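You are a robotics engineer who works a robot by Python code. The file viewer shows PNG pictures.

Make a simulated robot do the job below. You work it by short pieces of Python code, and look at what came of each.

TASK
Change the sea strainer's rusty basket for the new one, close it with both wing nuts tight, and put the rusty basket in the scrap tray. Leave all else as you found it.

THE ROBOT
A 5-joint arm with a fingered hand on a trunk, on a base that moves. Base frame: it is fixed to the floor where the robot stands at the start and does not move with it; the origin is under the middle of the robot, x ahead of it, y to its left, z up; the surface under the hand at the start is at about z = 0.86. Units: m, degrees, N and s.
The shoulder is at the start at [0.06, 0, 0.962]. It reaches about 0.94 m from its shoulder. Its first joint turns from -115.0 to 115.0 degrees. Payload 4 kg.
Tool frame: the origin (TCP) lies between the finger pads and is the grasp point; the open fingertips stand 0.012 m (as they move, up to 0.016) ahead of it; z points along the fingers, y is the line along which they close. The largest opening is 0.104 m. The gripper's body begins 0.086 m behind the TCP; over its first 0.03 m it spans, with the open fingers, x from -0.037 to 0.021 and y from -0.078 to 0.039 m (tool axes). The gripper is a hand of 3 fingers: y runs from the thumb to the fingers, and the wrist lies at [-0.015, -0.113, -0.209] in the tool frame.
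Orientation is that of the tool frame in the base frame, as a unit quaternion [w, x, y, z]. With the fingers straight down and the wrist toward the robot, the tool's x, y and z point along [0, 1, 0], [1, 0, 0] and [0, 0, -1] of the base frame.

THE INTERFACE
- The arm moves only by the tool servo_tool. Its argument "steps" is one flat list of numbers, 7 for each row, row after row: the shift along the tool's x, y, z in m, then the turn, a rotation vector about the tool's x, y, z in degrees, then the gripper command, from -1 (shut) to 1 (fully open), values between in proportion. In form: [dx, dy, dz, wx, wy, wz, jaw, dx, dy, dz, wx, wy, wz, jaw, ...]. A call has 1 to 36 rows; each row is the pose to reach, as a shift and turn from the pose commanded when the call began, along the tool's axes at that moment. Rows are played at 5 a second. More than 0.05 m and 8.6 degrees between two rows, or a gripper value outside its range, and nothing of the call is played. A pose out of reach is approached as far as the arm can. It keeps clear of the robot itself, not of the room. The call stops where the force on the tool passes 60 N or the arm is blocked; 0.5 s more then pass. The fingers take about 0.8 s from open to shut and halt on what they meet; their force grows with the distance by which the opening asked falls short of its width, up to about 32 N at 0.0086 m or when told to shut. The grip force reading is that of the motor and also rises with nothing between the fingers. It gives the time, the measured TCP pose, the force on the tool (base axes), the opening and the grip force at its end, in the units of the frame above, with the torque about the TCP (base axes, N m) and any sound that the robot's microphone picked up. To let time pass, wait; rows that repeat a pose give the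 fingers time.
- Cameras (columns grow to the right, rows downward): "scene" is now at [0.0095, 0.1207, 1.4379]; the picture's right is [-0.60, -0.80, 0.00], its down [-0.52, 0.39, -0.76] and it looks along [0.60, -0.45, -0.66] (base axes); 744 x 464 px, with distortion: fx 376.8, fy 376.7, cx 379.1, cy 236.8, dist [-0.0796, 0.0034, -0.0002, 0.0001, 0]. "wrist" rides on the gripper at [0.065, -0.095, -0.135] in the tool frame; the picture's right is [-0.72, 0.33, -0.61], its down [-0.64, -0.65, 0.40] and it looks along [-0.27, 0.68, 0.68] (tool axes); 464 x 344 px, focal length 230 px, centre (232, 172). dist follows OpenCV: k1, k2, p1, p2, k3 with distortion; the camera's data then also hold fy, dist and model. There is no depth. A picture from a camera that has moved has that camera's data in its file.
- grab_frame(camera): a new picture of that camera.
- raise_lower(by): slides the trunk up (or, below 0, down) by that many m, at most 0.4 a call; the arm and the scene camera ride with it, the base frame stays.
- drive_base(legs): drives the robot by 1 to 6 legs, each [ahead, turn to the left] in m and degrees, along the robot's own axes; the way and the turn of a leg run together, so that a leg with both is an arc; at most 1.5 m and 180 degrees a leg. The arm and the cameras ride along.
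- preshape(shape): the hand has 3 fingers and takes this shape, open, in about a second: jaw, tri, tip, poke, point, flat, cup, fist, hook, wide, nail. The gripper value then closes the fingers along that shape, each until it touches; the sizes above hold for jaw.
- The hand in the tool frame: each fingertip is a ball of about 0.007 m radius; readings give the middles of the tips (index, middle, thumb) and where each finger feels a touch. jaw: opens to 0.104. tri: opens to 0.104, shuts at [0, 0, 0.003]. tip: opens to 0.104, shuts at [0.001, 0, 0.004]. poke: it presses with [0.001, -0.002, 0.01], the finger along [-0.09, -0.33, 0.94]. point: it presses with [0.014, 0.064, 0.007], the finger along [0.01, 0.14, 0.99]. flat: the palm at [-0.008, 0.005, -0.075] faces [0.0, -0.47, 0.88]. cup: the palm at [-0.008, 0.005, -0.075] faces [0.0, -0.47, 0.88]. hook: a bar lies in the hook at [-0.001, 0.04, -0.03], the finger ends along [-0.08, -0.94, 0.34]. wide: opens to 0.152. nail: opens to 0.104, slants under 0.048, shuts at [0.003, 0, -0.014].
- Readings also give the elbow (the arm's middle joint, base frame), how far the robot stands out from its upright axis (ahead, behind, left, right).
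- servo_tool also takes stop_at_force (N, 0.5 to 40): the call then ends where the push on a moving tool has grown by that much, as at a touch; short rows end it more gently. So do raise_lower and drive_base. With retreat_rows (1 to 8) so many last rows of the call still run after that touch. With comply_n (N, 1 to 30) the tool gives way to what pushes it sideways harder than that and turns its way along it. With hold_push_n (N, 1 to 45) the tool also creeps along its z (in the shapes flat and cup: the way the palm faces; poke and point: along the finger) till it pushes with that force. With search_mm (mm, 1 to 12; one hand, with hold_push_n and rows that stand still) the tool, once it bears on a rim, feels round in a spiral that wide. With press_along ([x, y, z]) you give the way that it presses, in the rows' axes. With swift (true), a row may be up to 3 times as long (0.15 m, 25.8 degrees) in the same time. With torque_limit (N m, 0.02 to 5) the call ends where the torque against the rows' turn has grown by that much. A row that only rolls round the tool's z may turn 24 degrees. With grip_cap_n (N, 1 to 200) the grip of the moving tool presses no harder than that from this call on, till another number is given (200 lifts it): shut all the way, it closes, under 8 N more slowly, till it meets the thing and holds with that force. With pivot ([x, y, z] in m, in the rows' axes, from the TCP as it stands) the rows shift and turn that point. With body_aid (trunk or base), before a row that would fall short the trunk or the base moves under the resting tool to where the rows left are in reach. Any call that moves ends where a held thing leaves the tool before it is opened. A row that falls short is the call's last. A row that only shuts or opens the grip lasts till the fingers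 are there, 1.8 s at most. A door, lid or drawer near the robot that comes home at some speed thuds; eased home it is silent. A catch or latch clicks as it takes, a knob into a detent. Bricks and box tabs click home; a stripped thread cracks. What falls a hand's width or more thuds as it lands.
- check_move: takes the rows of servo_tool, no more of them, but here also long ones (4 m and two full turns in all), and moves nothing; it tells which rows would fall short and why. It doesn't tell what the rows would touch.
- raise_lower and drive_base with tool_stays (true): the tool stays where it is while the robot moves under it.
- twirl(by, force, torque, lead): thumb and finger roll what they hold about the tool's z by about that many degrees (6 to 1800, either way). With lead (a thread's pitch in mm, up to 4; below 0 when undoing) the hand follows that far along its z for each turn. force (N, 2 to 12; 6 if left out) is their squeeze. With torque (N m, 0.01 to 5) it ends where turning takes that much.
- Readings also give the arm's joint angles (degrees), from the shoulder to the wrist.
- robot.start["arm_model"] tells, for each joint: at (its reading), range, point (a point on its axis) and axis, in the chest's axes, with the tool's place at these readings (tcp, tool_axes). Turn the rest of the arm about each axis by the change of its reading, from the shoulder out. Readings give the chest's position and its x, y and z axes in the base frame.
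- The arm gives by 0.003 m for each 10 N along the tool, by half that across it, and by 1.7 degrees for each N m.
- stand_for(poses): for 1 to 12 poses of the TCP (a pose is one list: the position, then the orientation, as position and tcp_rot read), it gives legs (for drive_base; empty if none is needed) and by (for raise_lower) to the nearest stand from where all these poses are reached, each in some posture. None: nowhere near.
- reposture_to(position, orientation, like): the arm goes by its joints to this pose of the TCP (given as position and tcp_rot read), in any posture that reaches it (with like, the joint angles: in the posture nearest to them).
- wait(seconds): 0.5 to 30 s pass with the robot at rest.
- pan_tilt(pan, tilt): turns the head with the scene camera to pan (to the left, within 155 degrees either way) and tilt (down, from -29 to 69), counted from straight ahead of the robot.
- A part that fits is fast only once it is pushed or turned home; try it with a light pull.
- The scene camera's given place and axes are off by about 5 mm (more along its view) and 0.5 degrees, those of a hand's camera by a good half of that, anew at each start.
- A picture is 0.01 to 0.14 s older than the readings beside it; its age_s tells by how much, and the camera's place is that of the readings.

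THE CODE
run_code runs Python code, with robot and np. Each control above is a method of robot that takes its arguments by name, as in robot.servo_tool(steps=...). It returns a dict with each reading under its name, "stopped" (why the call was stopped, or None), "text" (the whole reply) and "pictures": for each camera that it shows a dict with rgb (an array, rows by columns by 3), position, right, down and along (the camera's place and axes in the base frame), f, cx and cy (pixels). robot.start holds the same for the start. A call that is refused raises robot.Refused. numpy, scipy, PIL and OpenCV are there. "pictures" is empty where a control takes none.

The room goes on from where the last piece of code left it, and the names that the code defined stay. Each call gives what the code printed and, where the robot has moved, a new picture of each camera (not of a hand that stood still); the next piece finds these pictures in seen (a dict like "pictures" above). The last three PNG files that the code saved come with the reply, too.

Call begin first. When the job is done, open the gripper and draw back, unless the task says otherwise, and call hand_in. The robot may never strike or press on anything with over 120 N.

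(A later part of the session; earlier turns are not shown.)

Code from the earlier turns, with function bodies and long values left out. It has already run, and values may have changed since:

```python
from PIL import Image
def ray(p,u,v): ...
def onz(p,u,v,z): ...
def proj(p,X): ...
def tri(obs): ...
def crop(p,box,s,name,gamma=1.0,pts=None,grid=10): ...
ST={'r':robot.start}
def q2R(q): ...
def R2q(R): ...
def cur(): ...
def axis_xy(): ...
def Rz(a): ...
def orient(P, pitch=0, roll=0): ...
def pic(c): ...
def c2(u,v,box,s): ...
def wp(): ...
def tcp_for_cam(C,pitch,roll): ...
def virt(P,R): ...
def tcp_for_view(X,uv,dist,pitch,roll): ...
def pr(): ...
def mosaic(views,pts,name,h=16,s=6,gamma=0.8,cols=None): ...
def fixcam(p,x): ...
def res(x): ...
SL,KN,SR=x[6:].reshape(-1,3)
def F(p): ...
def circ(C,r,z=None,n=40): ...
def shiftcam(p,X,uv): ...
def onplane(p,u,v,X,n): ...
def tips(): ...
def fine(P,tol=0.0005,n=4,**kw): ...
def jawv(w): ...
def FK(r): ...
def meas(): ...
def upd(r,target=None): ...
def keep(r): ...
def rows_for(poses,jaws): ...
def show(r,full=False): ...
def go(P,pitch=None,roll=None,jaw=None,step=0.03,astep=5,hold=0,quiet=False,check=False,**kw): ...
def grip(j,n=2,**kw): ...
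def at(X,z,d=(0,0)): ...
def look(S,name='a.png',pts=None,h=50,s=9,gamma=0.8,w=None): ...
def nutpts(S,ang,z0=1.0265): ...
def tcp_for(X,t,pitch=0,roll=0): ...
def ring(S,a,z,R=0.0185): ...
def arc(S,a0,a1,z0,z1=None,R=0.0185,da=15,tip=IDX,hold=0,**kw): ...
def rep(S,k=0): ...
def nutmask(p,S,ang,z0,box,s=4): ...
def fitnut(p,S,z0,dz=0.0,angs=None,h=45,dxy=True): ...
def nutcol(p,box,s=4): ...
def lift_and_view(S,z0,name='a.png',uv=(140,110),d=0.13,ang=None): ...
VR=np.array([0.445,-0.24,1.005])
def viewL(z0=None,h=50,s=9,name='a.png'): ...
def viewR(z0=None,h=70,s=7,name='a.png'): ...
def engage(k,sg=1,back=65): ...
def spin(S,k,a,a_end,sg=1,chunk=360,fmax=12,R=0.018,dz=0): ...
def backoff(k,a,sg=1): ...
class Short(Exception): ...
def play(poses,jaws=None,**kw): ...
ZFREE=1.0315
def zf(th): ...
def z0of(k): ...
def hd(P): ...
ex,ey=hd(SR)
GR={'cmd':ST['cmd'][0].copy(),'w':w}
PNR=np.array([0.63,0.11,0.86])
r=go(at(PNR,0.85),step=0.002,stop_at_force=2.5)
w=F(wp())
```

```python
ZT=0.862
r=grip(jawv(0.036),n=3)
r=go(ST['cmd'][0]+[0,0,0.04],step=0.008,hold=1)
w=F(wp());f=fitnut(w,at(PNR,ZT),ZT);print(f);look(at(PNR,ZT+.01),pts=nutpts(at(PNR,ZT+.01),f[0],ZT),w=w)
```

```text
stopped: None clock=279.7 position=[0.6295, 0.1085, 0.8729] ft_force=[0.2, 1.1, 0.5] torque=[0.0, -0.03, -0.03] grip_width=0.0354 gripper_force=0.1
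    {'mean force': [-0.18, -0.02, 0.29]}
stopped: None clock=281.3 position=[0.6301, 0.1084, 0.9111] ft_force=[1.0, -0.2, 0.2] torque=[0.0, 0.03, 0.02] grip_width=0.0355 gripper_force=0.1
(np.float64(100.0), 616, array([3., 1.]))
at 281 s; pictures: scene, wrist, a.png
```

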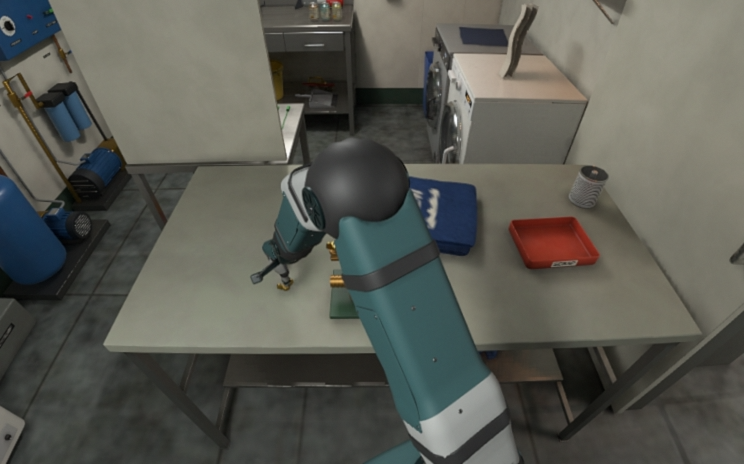

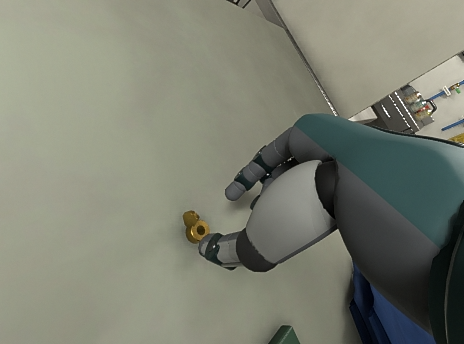

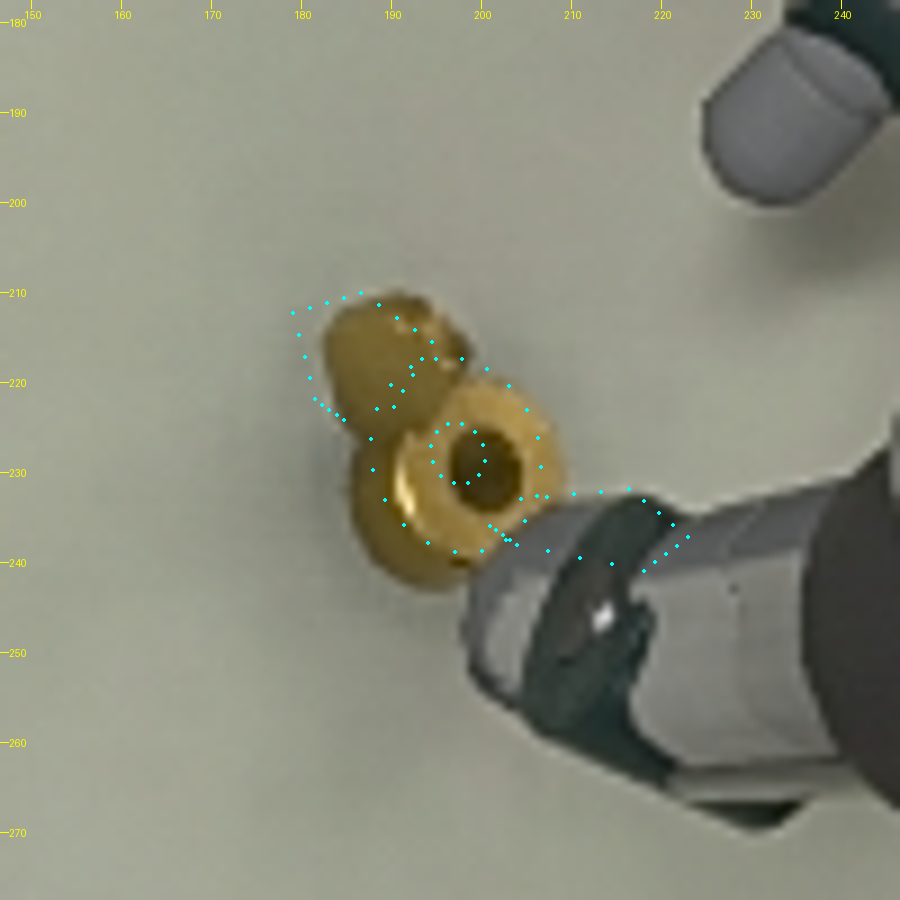

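```python
r=go(at(PNR,1.10),quiet=True)
ex,ey=hd(SL)
r=go(at(SL,1.10),quiet=True)
r=go(at(SL,1.07)+ey*0.0008-ex*0.0005,hold=2,quiet=True,step=0.01)
w=F(wp());f=fitnut(w,SL,ZFREE);print(f);look(SL,'b.png',pts=nutpts(SL,f[0],ZFREE),w=w)
r=go(at(SL,ZFREE+0.010)+ey*0.0008-ex*0.0005,step=0.005,hold=2,stop_at_force=4)
r=grip(-1,n=6,grip_cap_n=6); print(r['fingertips'],tips())
w=F(wp()); look(SL,pts=np.vstack([nutpts(SL,110,ZFREE),tips()]),w=w)
```

```text
(np.float64(109.0), 346, array([ 0.75, -1.25]))
stopped: None clock=287.8 position=[0.5531, -0.0077, 1.0423] ft_force=[-0.1, -0.2, 0.4] torque=[0.01, 0.0, 0.03] grip_width=0.0355 gripper_force=0.0
    {'mean force': [0.16, -0.12, -0.06]}
stopped: None clock=290.2 position=[0.5533, -0.0078, 1.0424] ft_force=[1.4, -0.7, -0.9] torque=[-0.02, -0.04, 0.02] grip_width=0.0105 gripper_force=5.7
    {'mean force': [0.54, -0.28, 0.15], 'touch': [[0.0013, 0.0076, 0.0049], None, [0.0003, -0.0104, 0.0033]]}
[[0.0014, 0.0124, 0.0054], [-0.009, -0.003, -0.057], [0.0003, -0.0157, 0.0031]] [[ 0.5657 -0.007   1.037 ]
 [ 0.5499 -0.0167  1.0994]
 [ 0.5376 -0.0067  1.0393]]
at 290 s; pictures: scene, wrist, b.png, a.png
```

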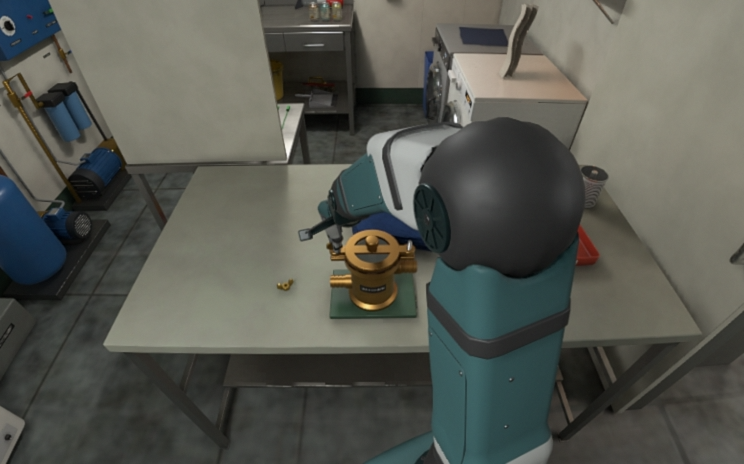

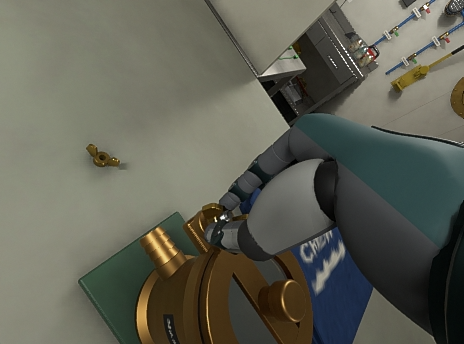

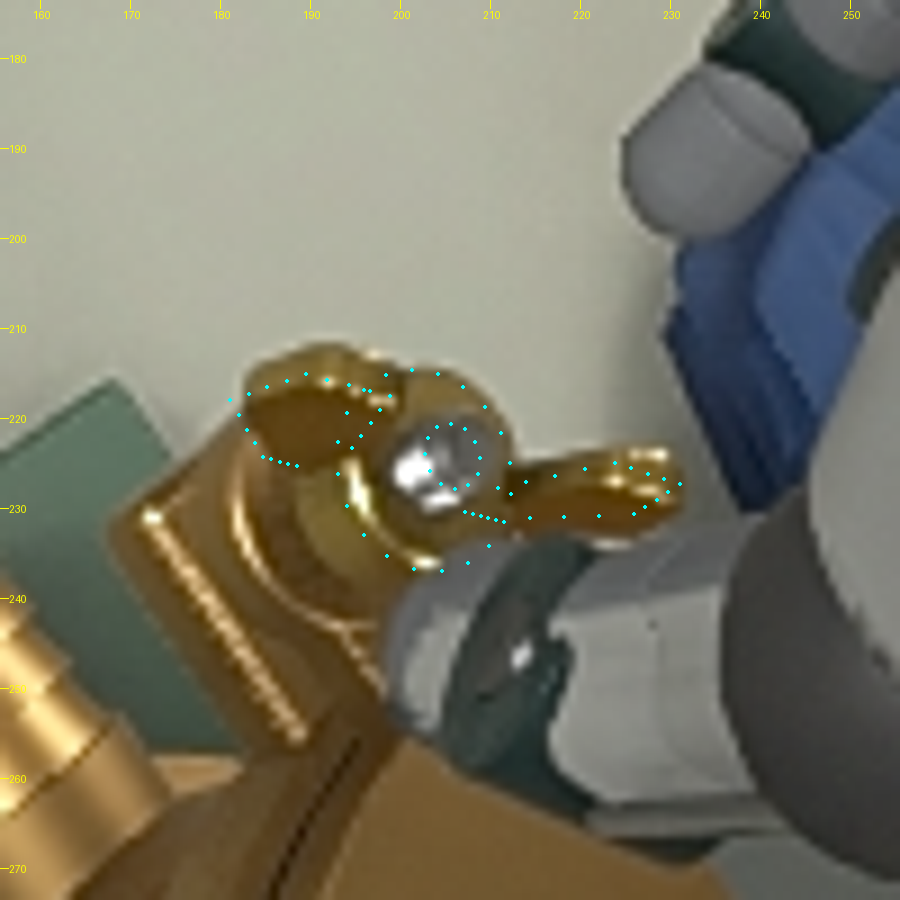

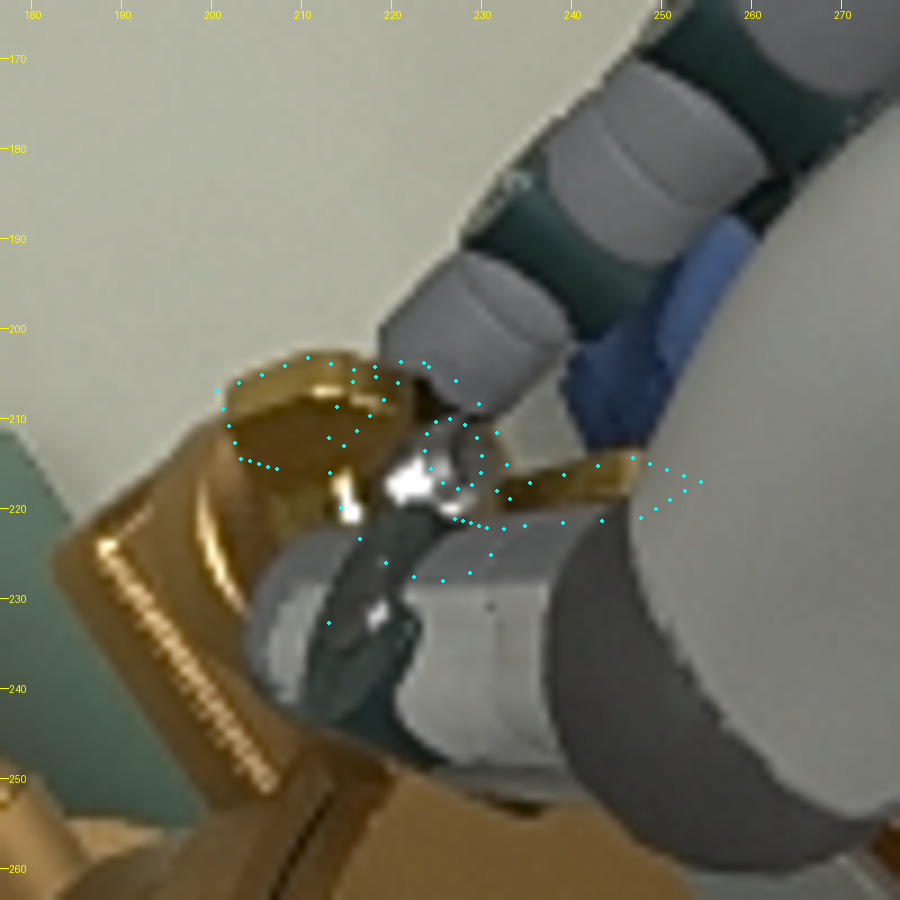

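```python
GL={'cmd':ST['cmd'][0].copy(),'w':w}
r=go(ST['cmd'][0]+[0,0,0.026],step=0.002,hold=2,stop_at_force=4);print(r['fingertips'])
w=F(wp()); look(cur()[0],'b.png',w=w);GL['wheld']=w
assert not r['stopped'] and 'touch' in r
PNL=np.array([0.61,0.175,ZT])
r=go(at(SL,1.10),step=0.015,quiet=True)
r=go(at(PNL,1.10),step=0.025,quiet=True)
r=go(at(PNL,0.89),step=0.025,hold=1)
r=go(at(PNL,0.86),step=0.0015,stop_at_force=2.5);print(r['fingertips'])
w=F(wp()); look(cur()[0],w=w)
```

```text
stopped: None clock=293.6 position=[0.554, -0.0095, 1.0669] ft_force=[0.1, -0.8, 0.7] torque=[-0.04, -0.02, 0.01] grip_width=0.0128 gripper_force=6.0
    {'mean force': [-0.26, 0.44, -0.23], 'touch': [[0.0007, 0.0078, 0.0049], None, [0.0004, -0.0103, 0.0025]]}
[[0.0012, 0.0131, 0.0031], [-0.009, -0.0032, -0.0579], [0.0019, -0.0151, 0.0016]]
stopped: None clock=299.1 position=[0.6095, 0.1753, 0.8906] ft_force=[-0.1, 0.0, -0.1] torque=[0.0, 0.02, -0.03] grip_width=0.0134 gripper_force=5.1
    {'touch': [[0.0011, 0.0072, 0.0041], None, [-0.0002, -0.01, 0.0027]]}
stopped: stopped in row 14: the force on the tool changed by as much as was asked; the commanded pose now lies on the row's line, as far along as the tool got clock=302.4 position=[0.6103, 0.1758, 0.8724] ft_force=[0.3, 0.7, 0.8] torque=[0.03, 0.01, 0.0] grip_width=0.0136 gripper_force=6.0
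    {'touch': [[0.001, 0.0081, 0.0052], None, [0.0004, -0.0099, 0.0028]], 'stopped in row 14': "the force on the tool changed by as much as was asked; the commanded pose now lies on the row's line, as far along as the tool got"}
[[0.001, 0.0122, 0.0047], [-0.0085, -0.0036, -0.0595], [-0.0001, -0.0163, 0.0026]]
at 302 s; pictures: scene, wrist, b.png, a.png
```

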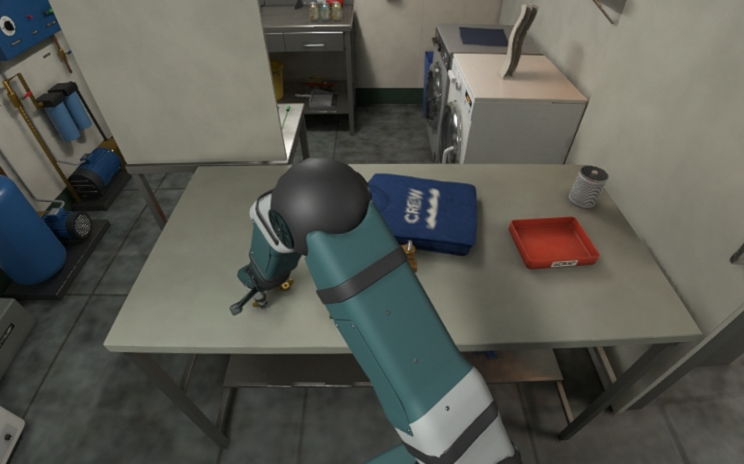

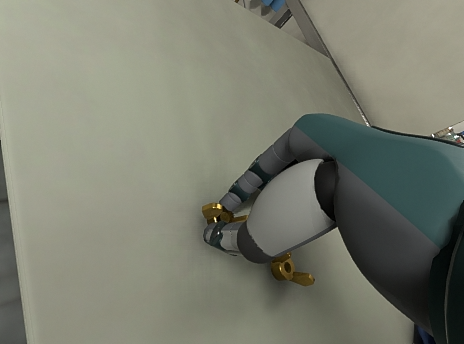

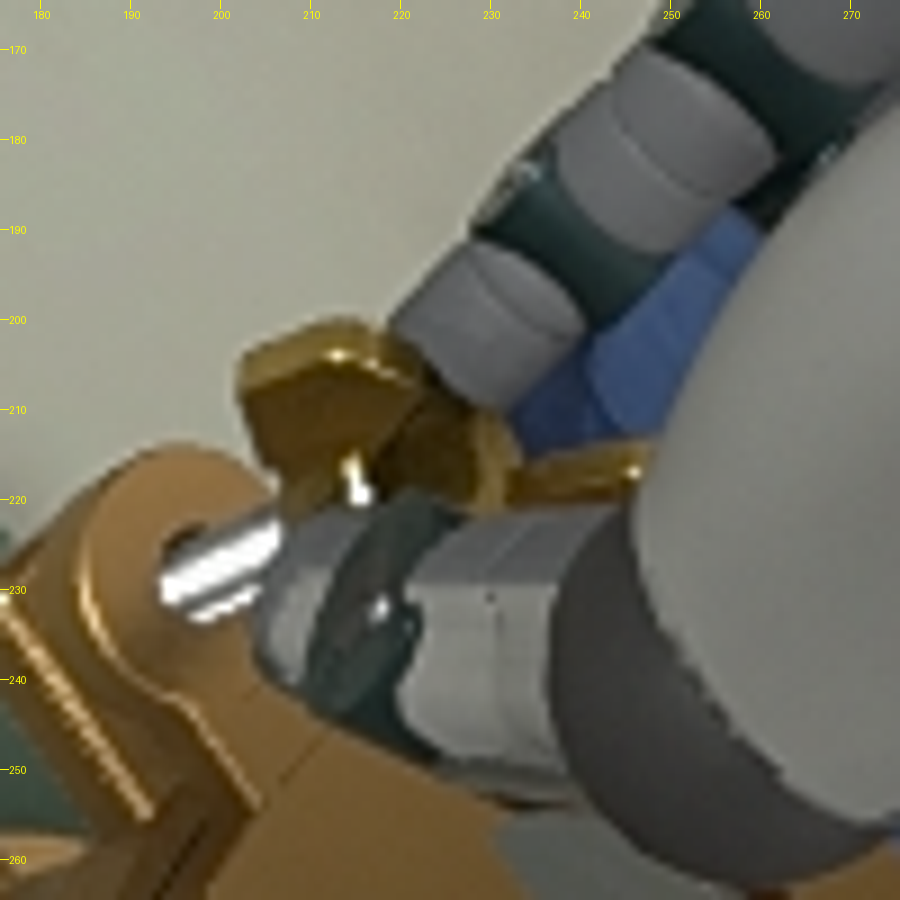

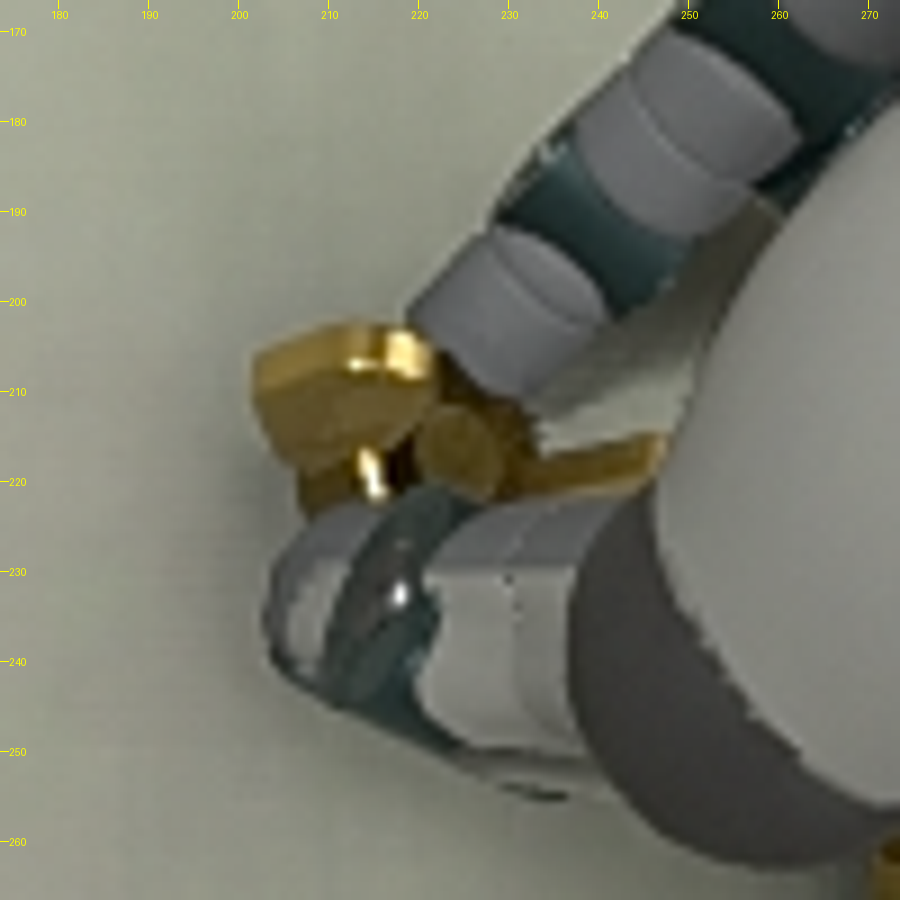

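```python
r=grip(jawv(0.036),n=3)
r=go(ST['cmd'][0]+[0,0,0.04],step=0.008,hold=1,quiet=True)
r=go(at(PNL,1.10),quiet=True)
r=go([0.49,-0.135,1.10],quiet=True)
r=go([0.485,-0.135,1.075],quiet=True,hold=2); wA=F(wp())
LC=(SL+SR)/2
pts=np.vstack([circ(LC,.0105,1.053),circ(LC,.0125,1.051),circ(LC,.0125,1.040),circ(LC,.010,1.0265),circ(LC,.062,1.0265,90),circ(LC,.062,1.0165,90),circ(SL,.003),circ(SL,.005,1.0265)])
crop(wA,(0,60,240,290),5,'a.png',0.8,pts=pts,grid=20)
r=go([0.47,-0.22,1.09],quiet=True);r=go([0.475,-0.245,1.02],quiet=True,hold=2); wB=F(wp())
look(SR,'b.png',pts=np.vstack([circ(SR,.003),circ(SR,.005,1.0265)]),w=wB)
```

```text
stopped: None clock=304.5 position=[0.6098, 0.1749, 0.8724] ft_force=[0.3, -0.3, -0.6] torque=[0.0, 0.01, -0.01] grip_width=0.0367 gripper_force=0.0
    {'mean force': [-0.03, -0.04, 0.49], 'touch': [[0.0027, 0.0267, 0.0112], None, None]}
at 315 s; pictures: scene, wrist, a.png, b.png
```

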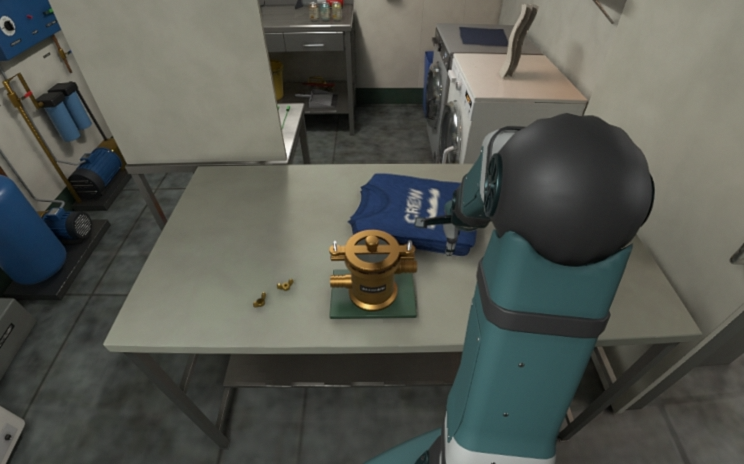

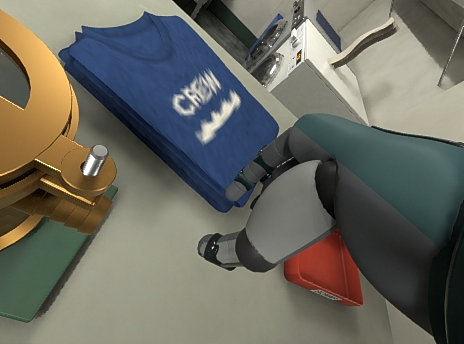

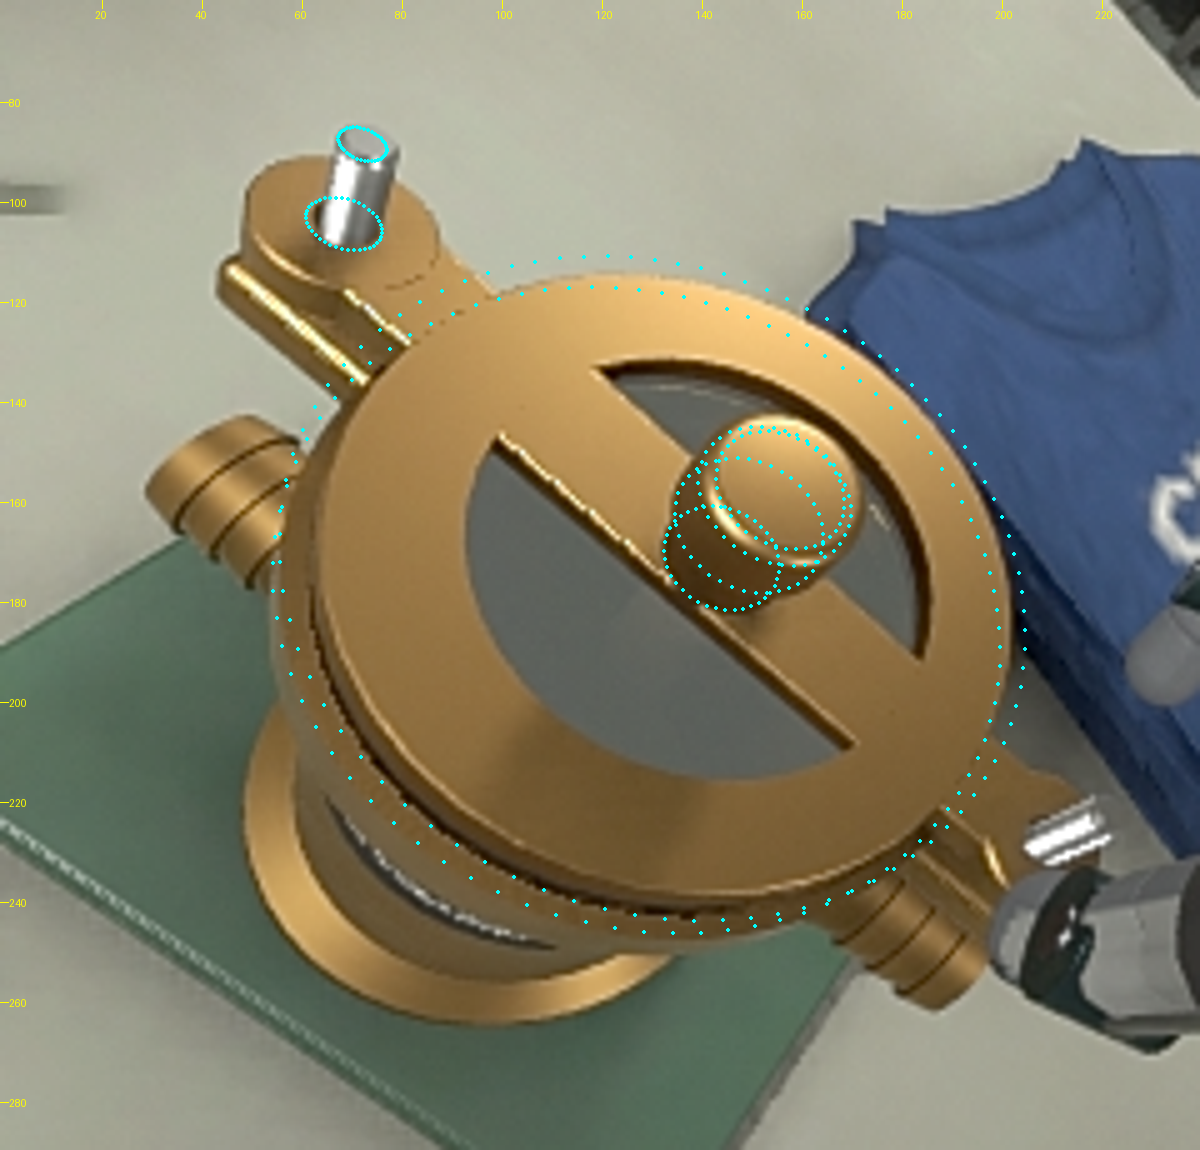

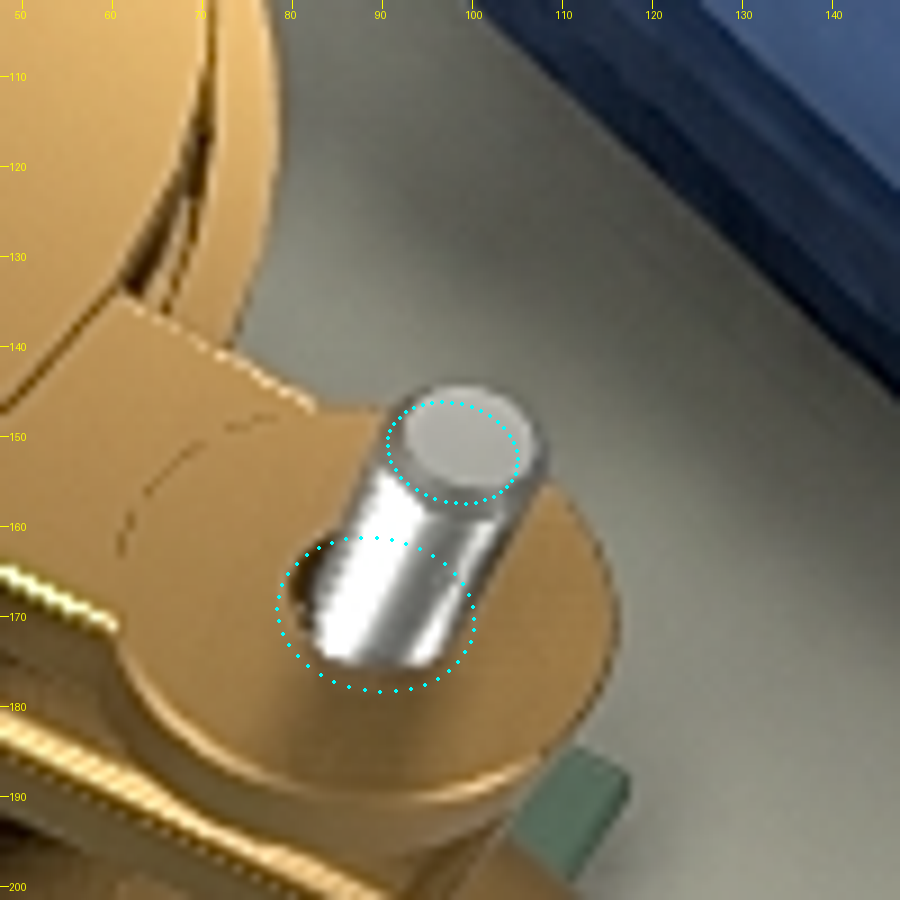

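```python
print(onz(wA,*c2(781,477,(0,60),5),1.053),LC,onz(wA,*c2(367,141,(0,60),5),1.0465)-SL)
r=go([0.475,-0.235,1.10],quiet=True)
r=keep(robot.preshape(shape='jaw'));ST['jaw']=1.
K=at(LC,1.053,(0.0008,0.0008));ex,ey=hd(K)
PG=at(K,1.0475)+ex*0.002+ey*0.0005
r=go(at(PG,1.09),jaw=jawv(0.046),quiet=True,hold=2)
r=go(PG,step=0.005,hold=2,stop_at_force=4)
r=grip(-1,n=6,grip_cap_n=8); print(r['fingertips'],tips()-K)
w=F(wp()); crop(w,(110,100,350,330),5,'a.png',0.8,pts=np.vstack([circ(K,.013,1.051),circ(SL,.003),tips()]),grid=20)
```

```text
[ 0.5242 -0.0792  1.053 ] [ 0.5222 -0.08    1.0464] [ 0.0006 -0.0003  0.0004]
stopped: None clock=321.1 position=[0.5248, -0.0771, 1.0481] ft_force=[0.3, 0.0, -0.1] torque=[-0.04, 0.0, -0.02] grip_width=0.0466 gripper_force=0.1
    {'mean force': [-0.36, -0.16, -0.03]}
stopped: None clock=323.9 position=[0.5244, -0.0766, 1.0482] ft_force=[0.1, 1.5, 0.8] torque=[0.01, 0.0, -0.03] grip_width=0.0192 gripper_force=7.8
    {'mean force': [-0.27, 0.78, 0.37], 'touch': [[0.003, 0.0097, 0.004], [-0.0093, 0.0121, 0.0037], [-0.0017, -0.0133, 0.0036]]}
[[0.0065, 0.0145, 0.0038], [-0.0105, 0.0177, 0.0039], [0.0, -0.0175, 0.0027]] [[ 0.017   0.0061 -0.0085]
 [ 0.0167 -0.0112 -0.0087]
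 [-0.0157  0.0061 -0.0076]]
at 324 s; pictures: scene, wrist, a.png
```

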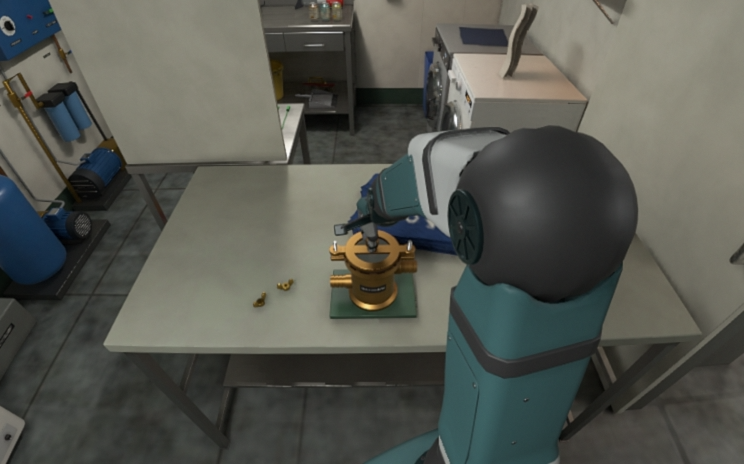

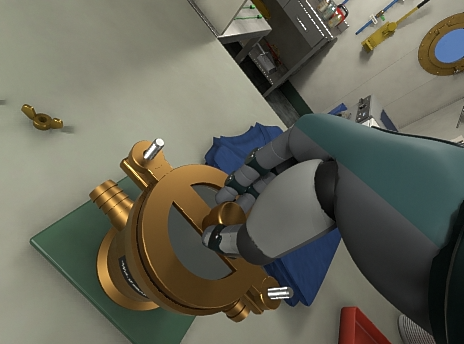

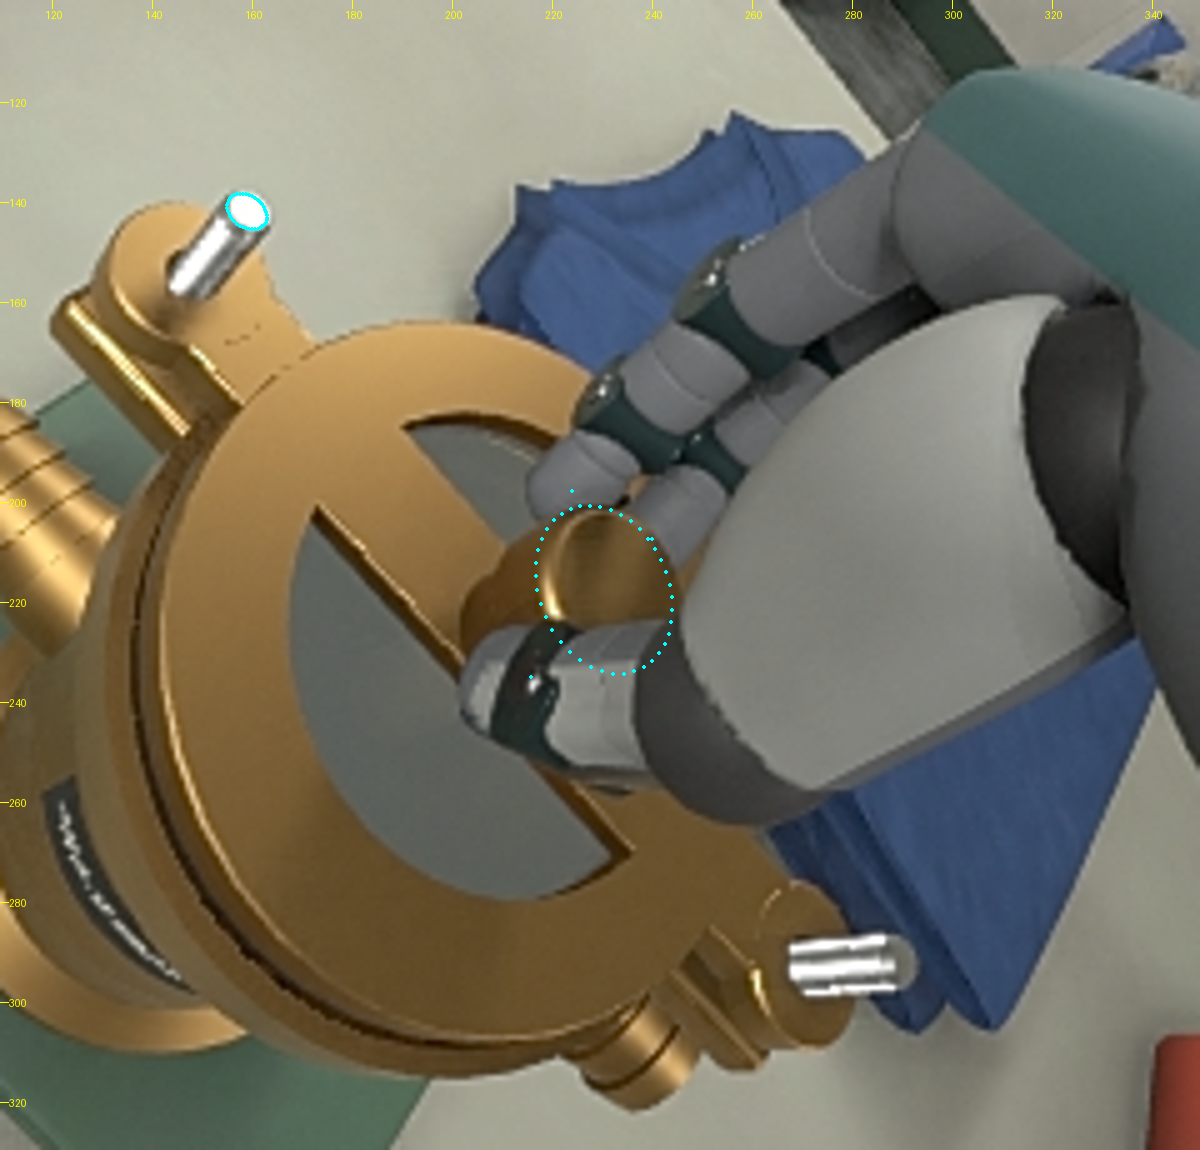

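```python
r=grip(-1,n=4,grip_cap_n=20); print(r['fingertips'])
GLID={'cmd':ST['cmd'][0].copy(),'w0':F(wp())}
for dz in (0.006,0.012,0.022):
    r=go(ST['cmd'][0]+[0,0,dz],step=0.002,hold=2,stop_at_force=12);print(r['fingertips'])
    if r['stopped']:break
w=F(wp()); crop(w,(90,100,330,340),5,'a.png',0.8,grid=20);GLID['w1']=w
```

```text
stopped: None clock=324.8 position=[0.5247, -0.0764, 1.0482] ft_force=[-0.5, 2.4, 1.2] torque=[0.04, 0.02, 0.01] grip_width=0.0177 gripper_force=20.4
    {'mean force': [-0.54, 2.03, 0.75], 'touch': [[0.0031, 0.0102, 0.0038], [-0.0086, 0.012, 0.0047], [-0.0014, -0.0131, 0.0034]]}
[[0.0065, 0.0145, 0.0038], [-0.0109, 0.0173, 0.0036], [0.0007, -0.0181, 0.0032]]
stopped: None clock=326.2 position=[0.5245, -0.0751, 1.0534] ft_force=[-0.3, 4.7, -4.8] torque=[0.0, -0.03, 0.01] grip_width=0.0168 gripper_force=20.0
    {'mean force': [0.53, 3.9, -5.04], 'touch': [[0.0032, 0.008, 0.0035], [-0.0104, 0.013, 0.0045], [-0.0002, -0.0117, 0.0029]]}
[[0.0058, 0.0109, 0.0031], [-0.0105, 0.0165, 0.0038], [0.0016, -0.0155, 0.0028]]
stopped: stopped in row 9: the held thing left the tool; the commanded pose is now the measured one clock=328.5 position=[0.5237, -0.0781, 1.065] ft_force=[0.3, 0.5, 0.1] torque=[0.0, 0.02, 0.03] grip_width=0.0001 gripper_force=7.5
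    {'mean force': [0.87, -0.11, -0.4], 'stopped in row 9': 'the held thing left the tool; the commanded pose is now the measured one'}
[[0.006, 0.0059, 0.0044], [-0.0114, 0.0067, 0.004], [0.0016, -0.007, 0.0037]]
at 329 s; pictures: scene, wrist, a.png
```

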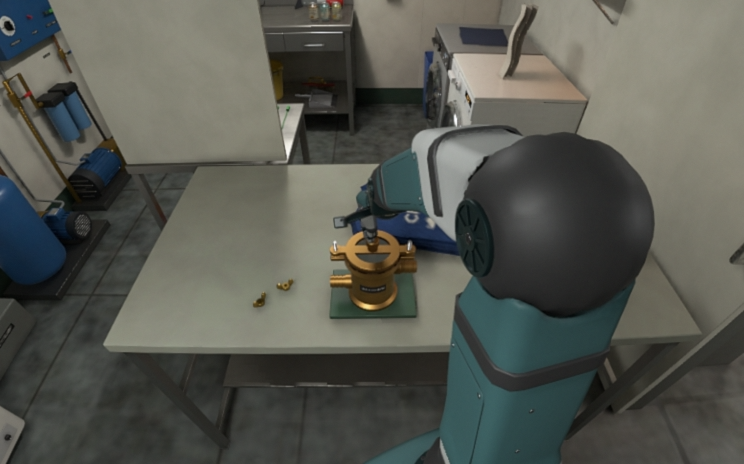

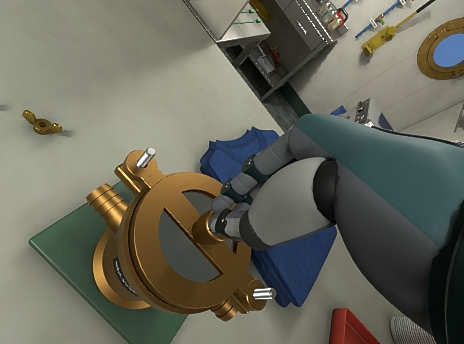

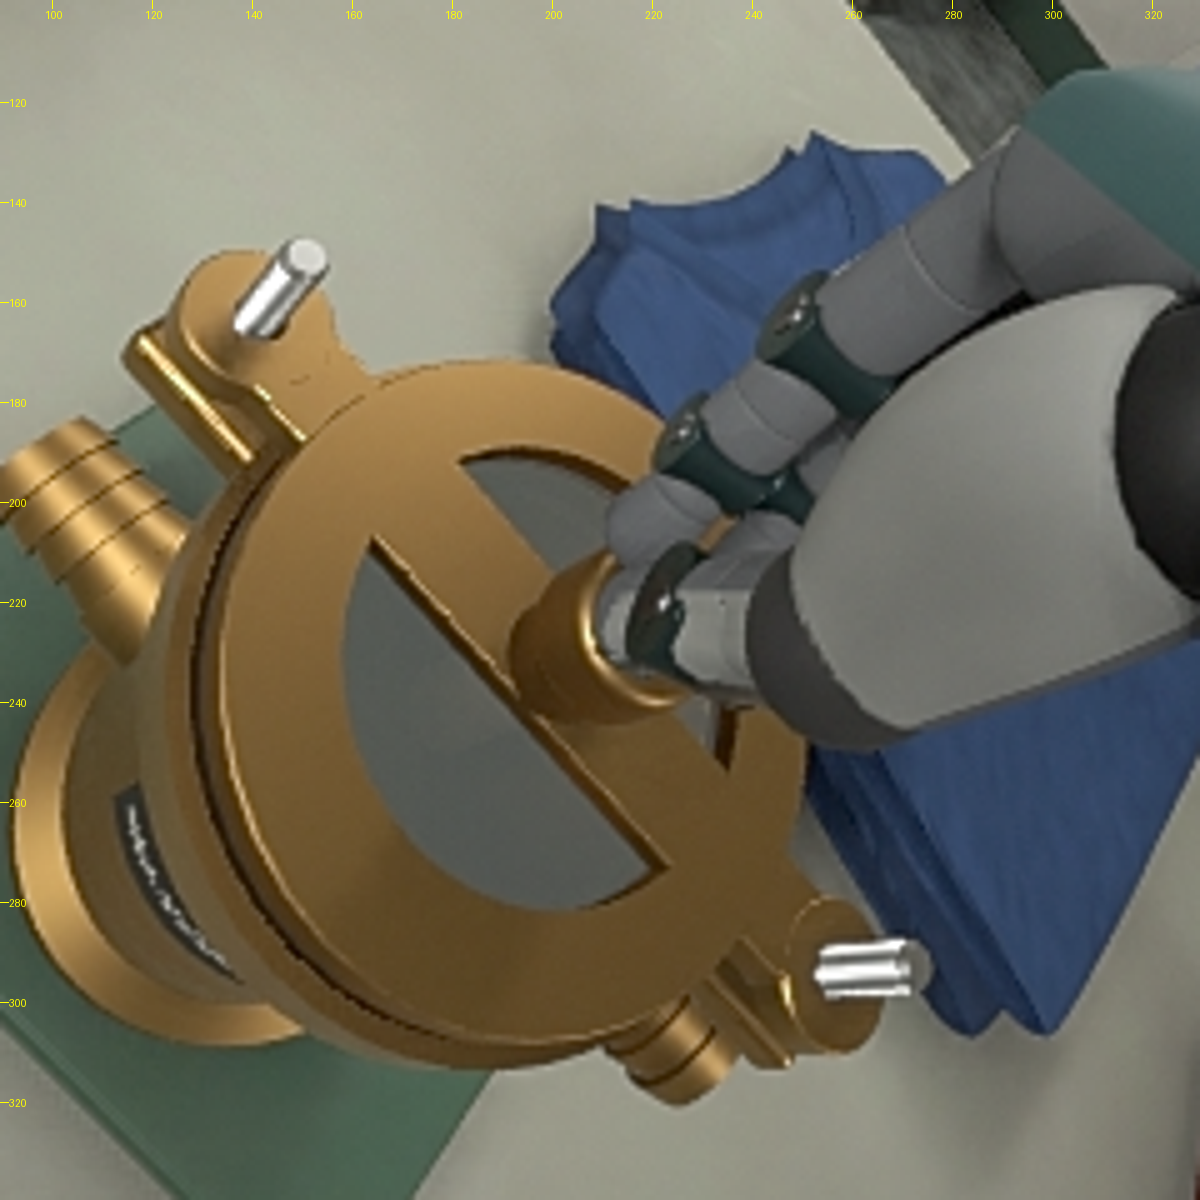

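```python
r=go(ST['cmd'][0]+[0,0,0.008],jaw=jawv(0.046),hold=3,quiet=True)
r=go([0.485,-0.135,1.08],quiet=True,hold=2); wA=F(wp())
crop(wA,(100,110,200,210),10,'b.png',0.7,pts=np.vstack([circ(LC,.0115,1.053)]),grid=10)
PG=at(LC,1.0385)+ex*0.0015+ey*0.001
r=go(at(PG,1.08),quiet=True,hold=1)
r=go(PG,step=0.005,hold=2,stop_at_force=4)
r=grip(-1,n=6,grip_cap_n=8); print(r['fingertips'],tips()-LC)
w=F(wp()); crop(w,(110,100,350,330),5,'a.png',0.8,grid=20)
```

```text
stopped: None clock=335.2 position=[0.5242, -0.0779, 1.0391] ft_force=[-0.3, -0.9, -0.1] torque=[0.0, -0.02, 0.03] grip_width=0.0457 gripper_force=0.0
    {'mean force': [0.13, -0.3, -0.2]}
stopped: None clock=338.0 position=[0.5229, -0.0787, 1.0374] ft_force=[-0.1, 0.8, 0.2] torque=[0.01, 0.0, 0.01] grip_width=0.0172 gripper_force=6.7
    {'mean force': [-0.43, 0.33, 0.01], 'touch': [[0.0039, 0.0104, -0.0009], [-0.0098, 0.0111, 0.0003], [-0.0007, -0.0154, -0.0009]]}
[[0.0057, 0.0129, 0.0038], [-0.0111, 0.0139, 0.0039], [0.0011, -0.0196, 0.0029]] [[ 0.0145  0.0043 -0.0128]
 [ 0.0121 -0.0124 -0.0129]
 [-0.0182  0.0063 -0.0119]]
at 338 s; pictures: scene, wrist, b.png, a.png
```

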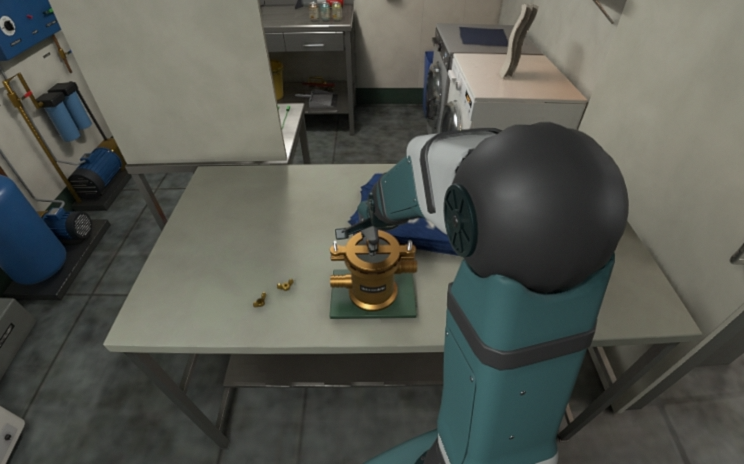

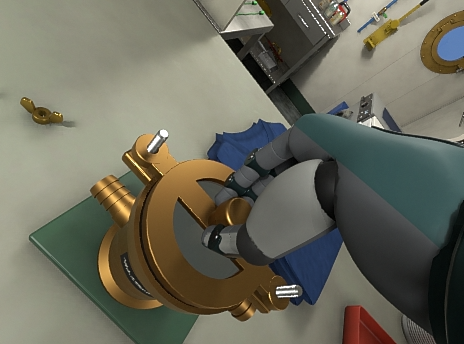

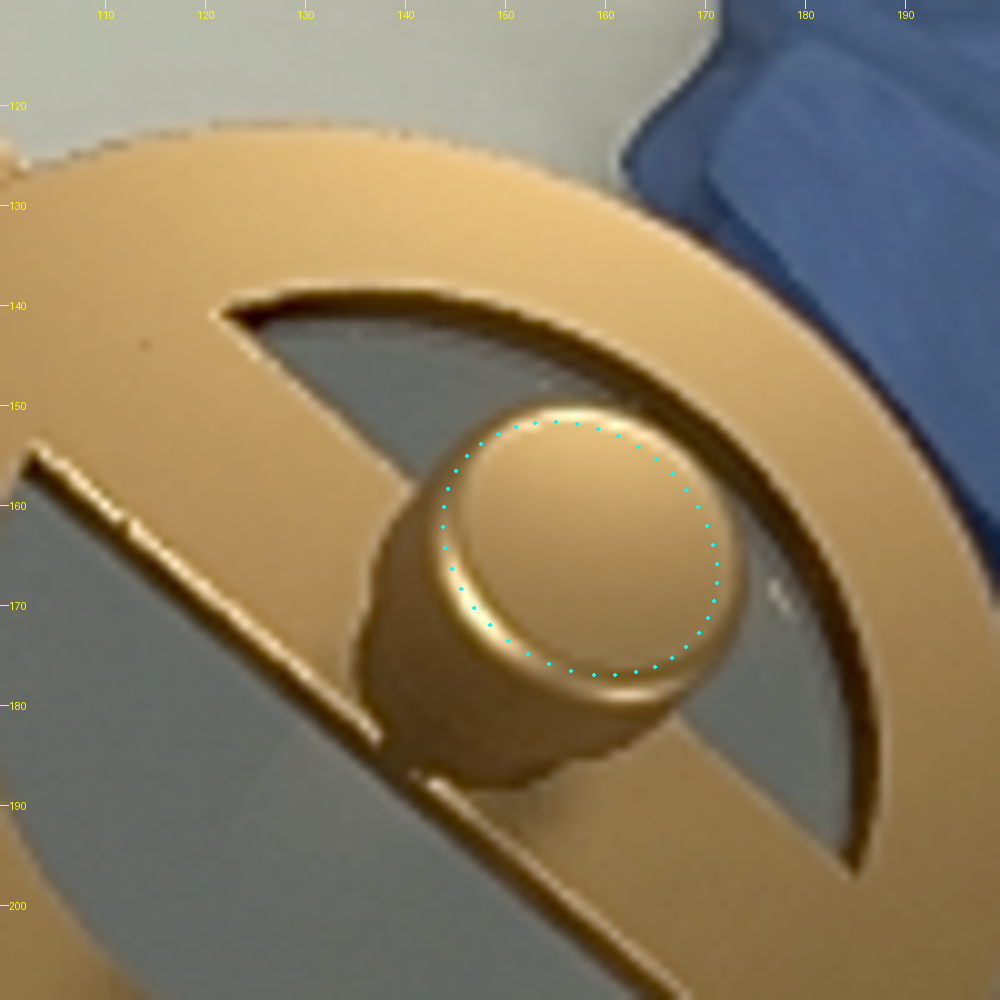

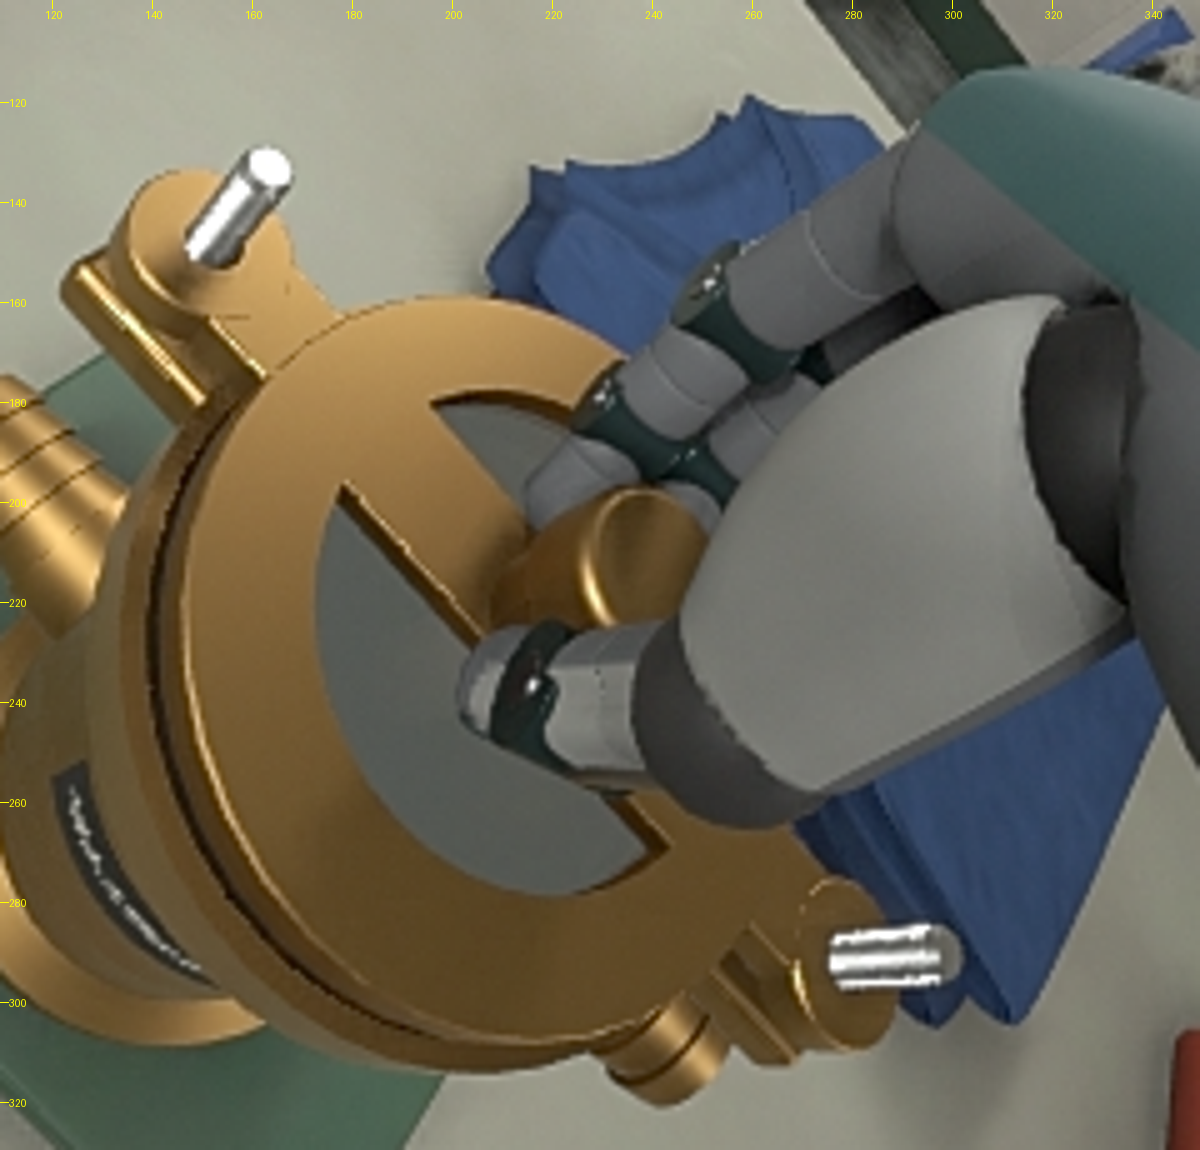

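```python
r=grip(-1,n=4,grip_cap_n=20); print(r['fingertips'])
def ftool(r=None):
    r=r or ST['r'];return cur()[1].T@np.array(r.get('mean force',r['ft_force']))
ims=[]
GLID['w0']=F(wp())
for i in range(4):
    f=np.array(r['mean force']);lat=np.array([f[0],f[1],0]);lat=lat*0.0004 if np.linalg.norm(lat)>0.8 else 0*lat
    r=go(ST['cmd'][0]+[0,0,0.003]+lat,step=0.0015,hold=3,stop_at_force=10);print(r['fingertips'],ftool())
    w=F(wp());ims.append(w['rgb'][110:330,110:330])
    if r['stopped']:break
while len(ims)<4: ims.append(ims[-1]*0)
Image.fromarray(np.vstack([np.hstack(ims[:2]),np.hstack(ims[2:])])).resize((1320,1320),Image.BICUBIC).save('a.png')
```

```text
stopped: None clock=339.1 position=[0.5235, -0.0784, 1.0383] ft_force=[-1.7, 1.6, -0.6] torque=[-0.04, -0.06, 0.02] grip_width=0.0144 gripper_force=20.3
    {'mean force': [-0.01, 1.74, 0.03], 'touch': [[0.0041, 0.0096, -0.0019], [-0.0092, 0.01, 0.003], [-0.002, -0.0128, -0.002]]}
[[0.0064, 0.0098, 0.003], [-0.0111, 0.0139, 0.0039], [0.0007, -0.0157, 0.0038]]
stopped: None clock=340.5 position=[0.524, -0.0788, 1.0409] ft_force=[-0.3, 2.8, -1.4] torque=[-0.03, -0.04, -0.01] grip_width=0.0139 gripper_force=20.1
    {'mean force': [-0.33, 2.13, -0.93], 'touch': [[0.0038, 0.0082, -0.0027], [-0.0102, 0.0102, 0.003], [-0.001, -0.0126, -0.0033]]}
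[[0.0064, 0.0098, 0.003], [-0.0111, 0.0139, 0.0039], [0.001, -0.0151, 0.0022]] [ 2.0207 -0.7473  0.9322]
stopped: None clock=342.1 position=[0.5245, -0.0768, 1.0428] ft_force=[-0.7, 0.2, -6.6] torque=[0.01, 0.0, -0.01] grip_width=0.0139 gripper_force=20.0
    {'mean force': [-0.49, 0.09, -6.55], 'touch': [[0.0044, 0.0075, -0.0005], [-0.0101, 0.0109, 0.0031], [-0.0014, -0.012, -0.0018]]}
[[0.0069, 0.0088, 0.0027], [-0.0111, 0.0139, 0.0039], [0.001, -0.0151, 0.0022]] [-0.0376 -0.5046  6.5494]
stopped: None clock=343.3 position=[0.5246, -0.0779, 1.0449] ft_force=[0.2, -0.6, -7.0] torque=[0.02, 0.0, -0.02] grip_width=0.0139 gripper_force=20.1
    {'mean force': [-0.42, -1.01, -7.15], 'touch': [[0.0057, 0.0076, 0.0005], [-0.0109, 0.0111, 0.0022], [-0.0014, -0.011, -0.0018]]}
[[0.0069, 0.0088, 0.0027], [-0.0111, 0.0139, 0.0039], [0.0006, -0.0135, 0.0025]] [-1.0928 -0.2123  7.147 ]
stopped: None clock=344.7 position=[0.5239, -0.0767, 1.0497] ft_force=[-0.4, 1.4, -6.5] torque=[0.02, 0.0, 0.02] grip_width=0.0139 gripper_force=20.4
    {'mean force': [0.15, 1.3, -6.65], 'touch': [[0.0037, 0.0079, 0.001], [-0.0099, 0.0112, 0.0031], [-0.002, -0.0108, -0.0008]]}
[[0.0063, 0.0088, 0.003], [-0.0111, 0.0139, 0.0039], [0.0006, -0.0135, 0.0025]] [ 1.3062 -0.0865  6.6499]
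at 345 s; pictures: scene, wrist, a.png
```

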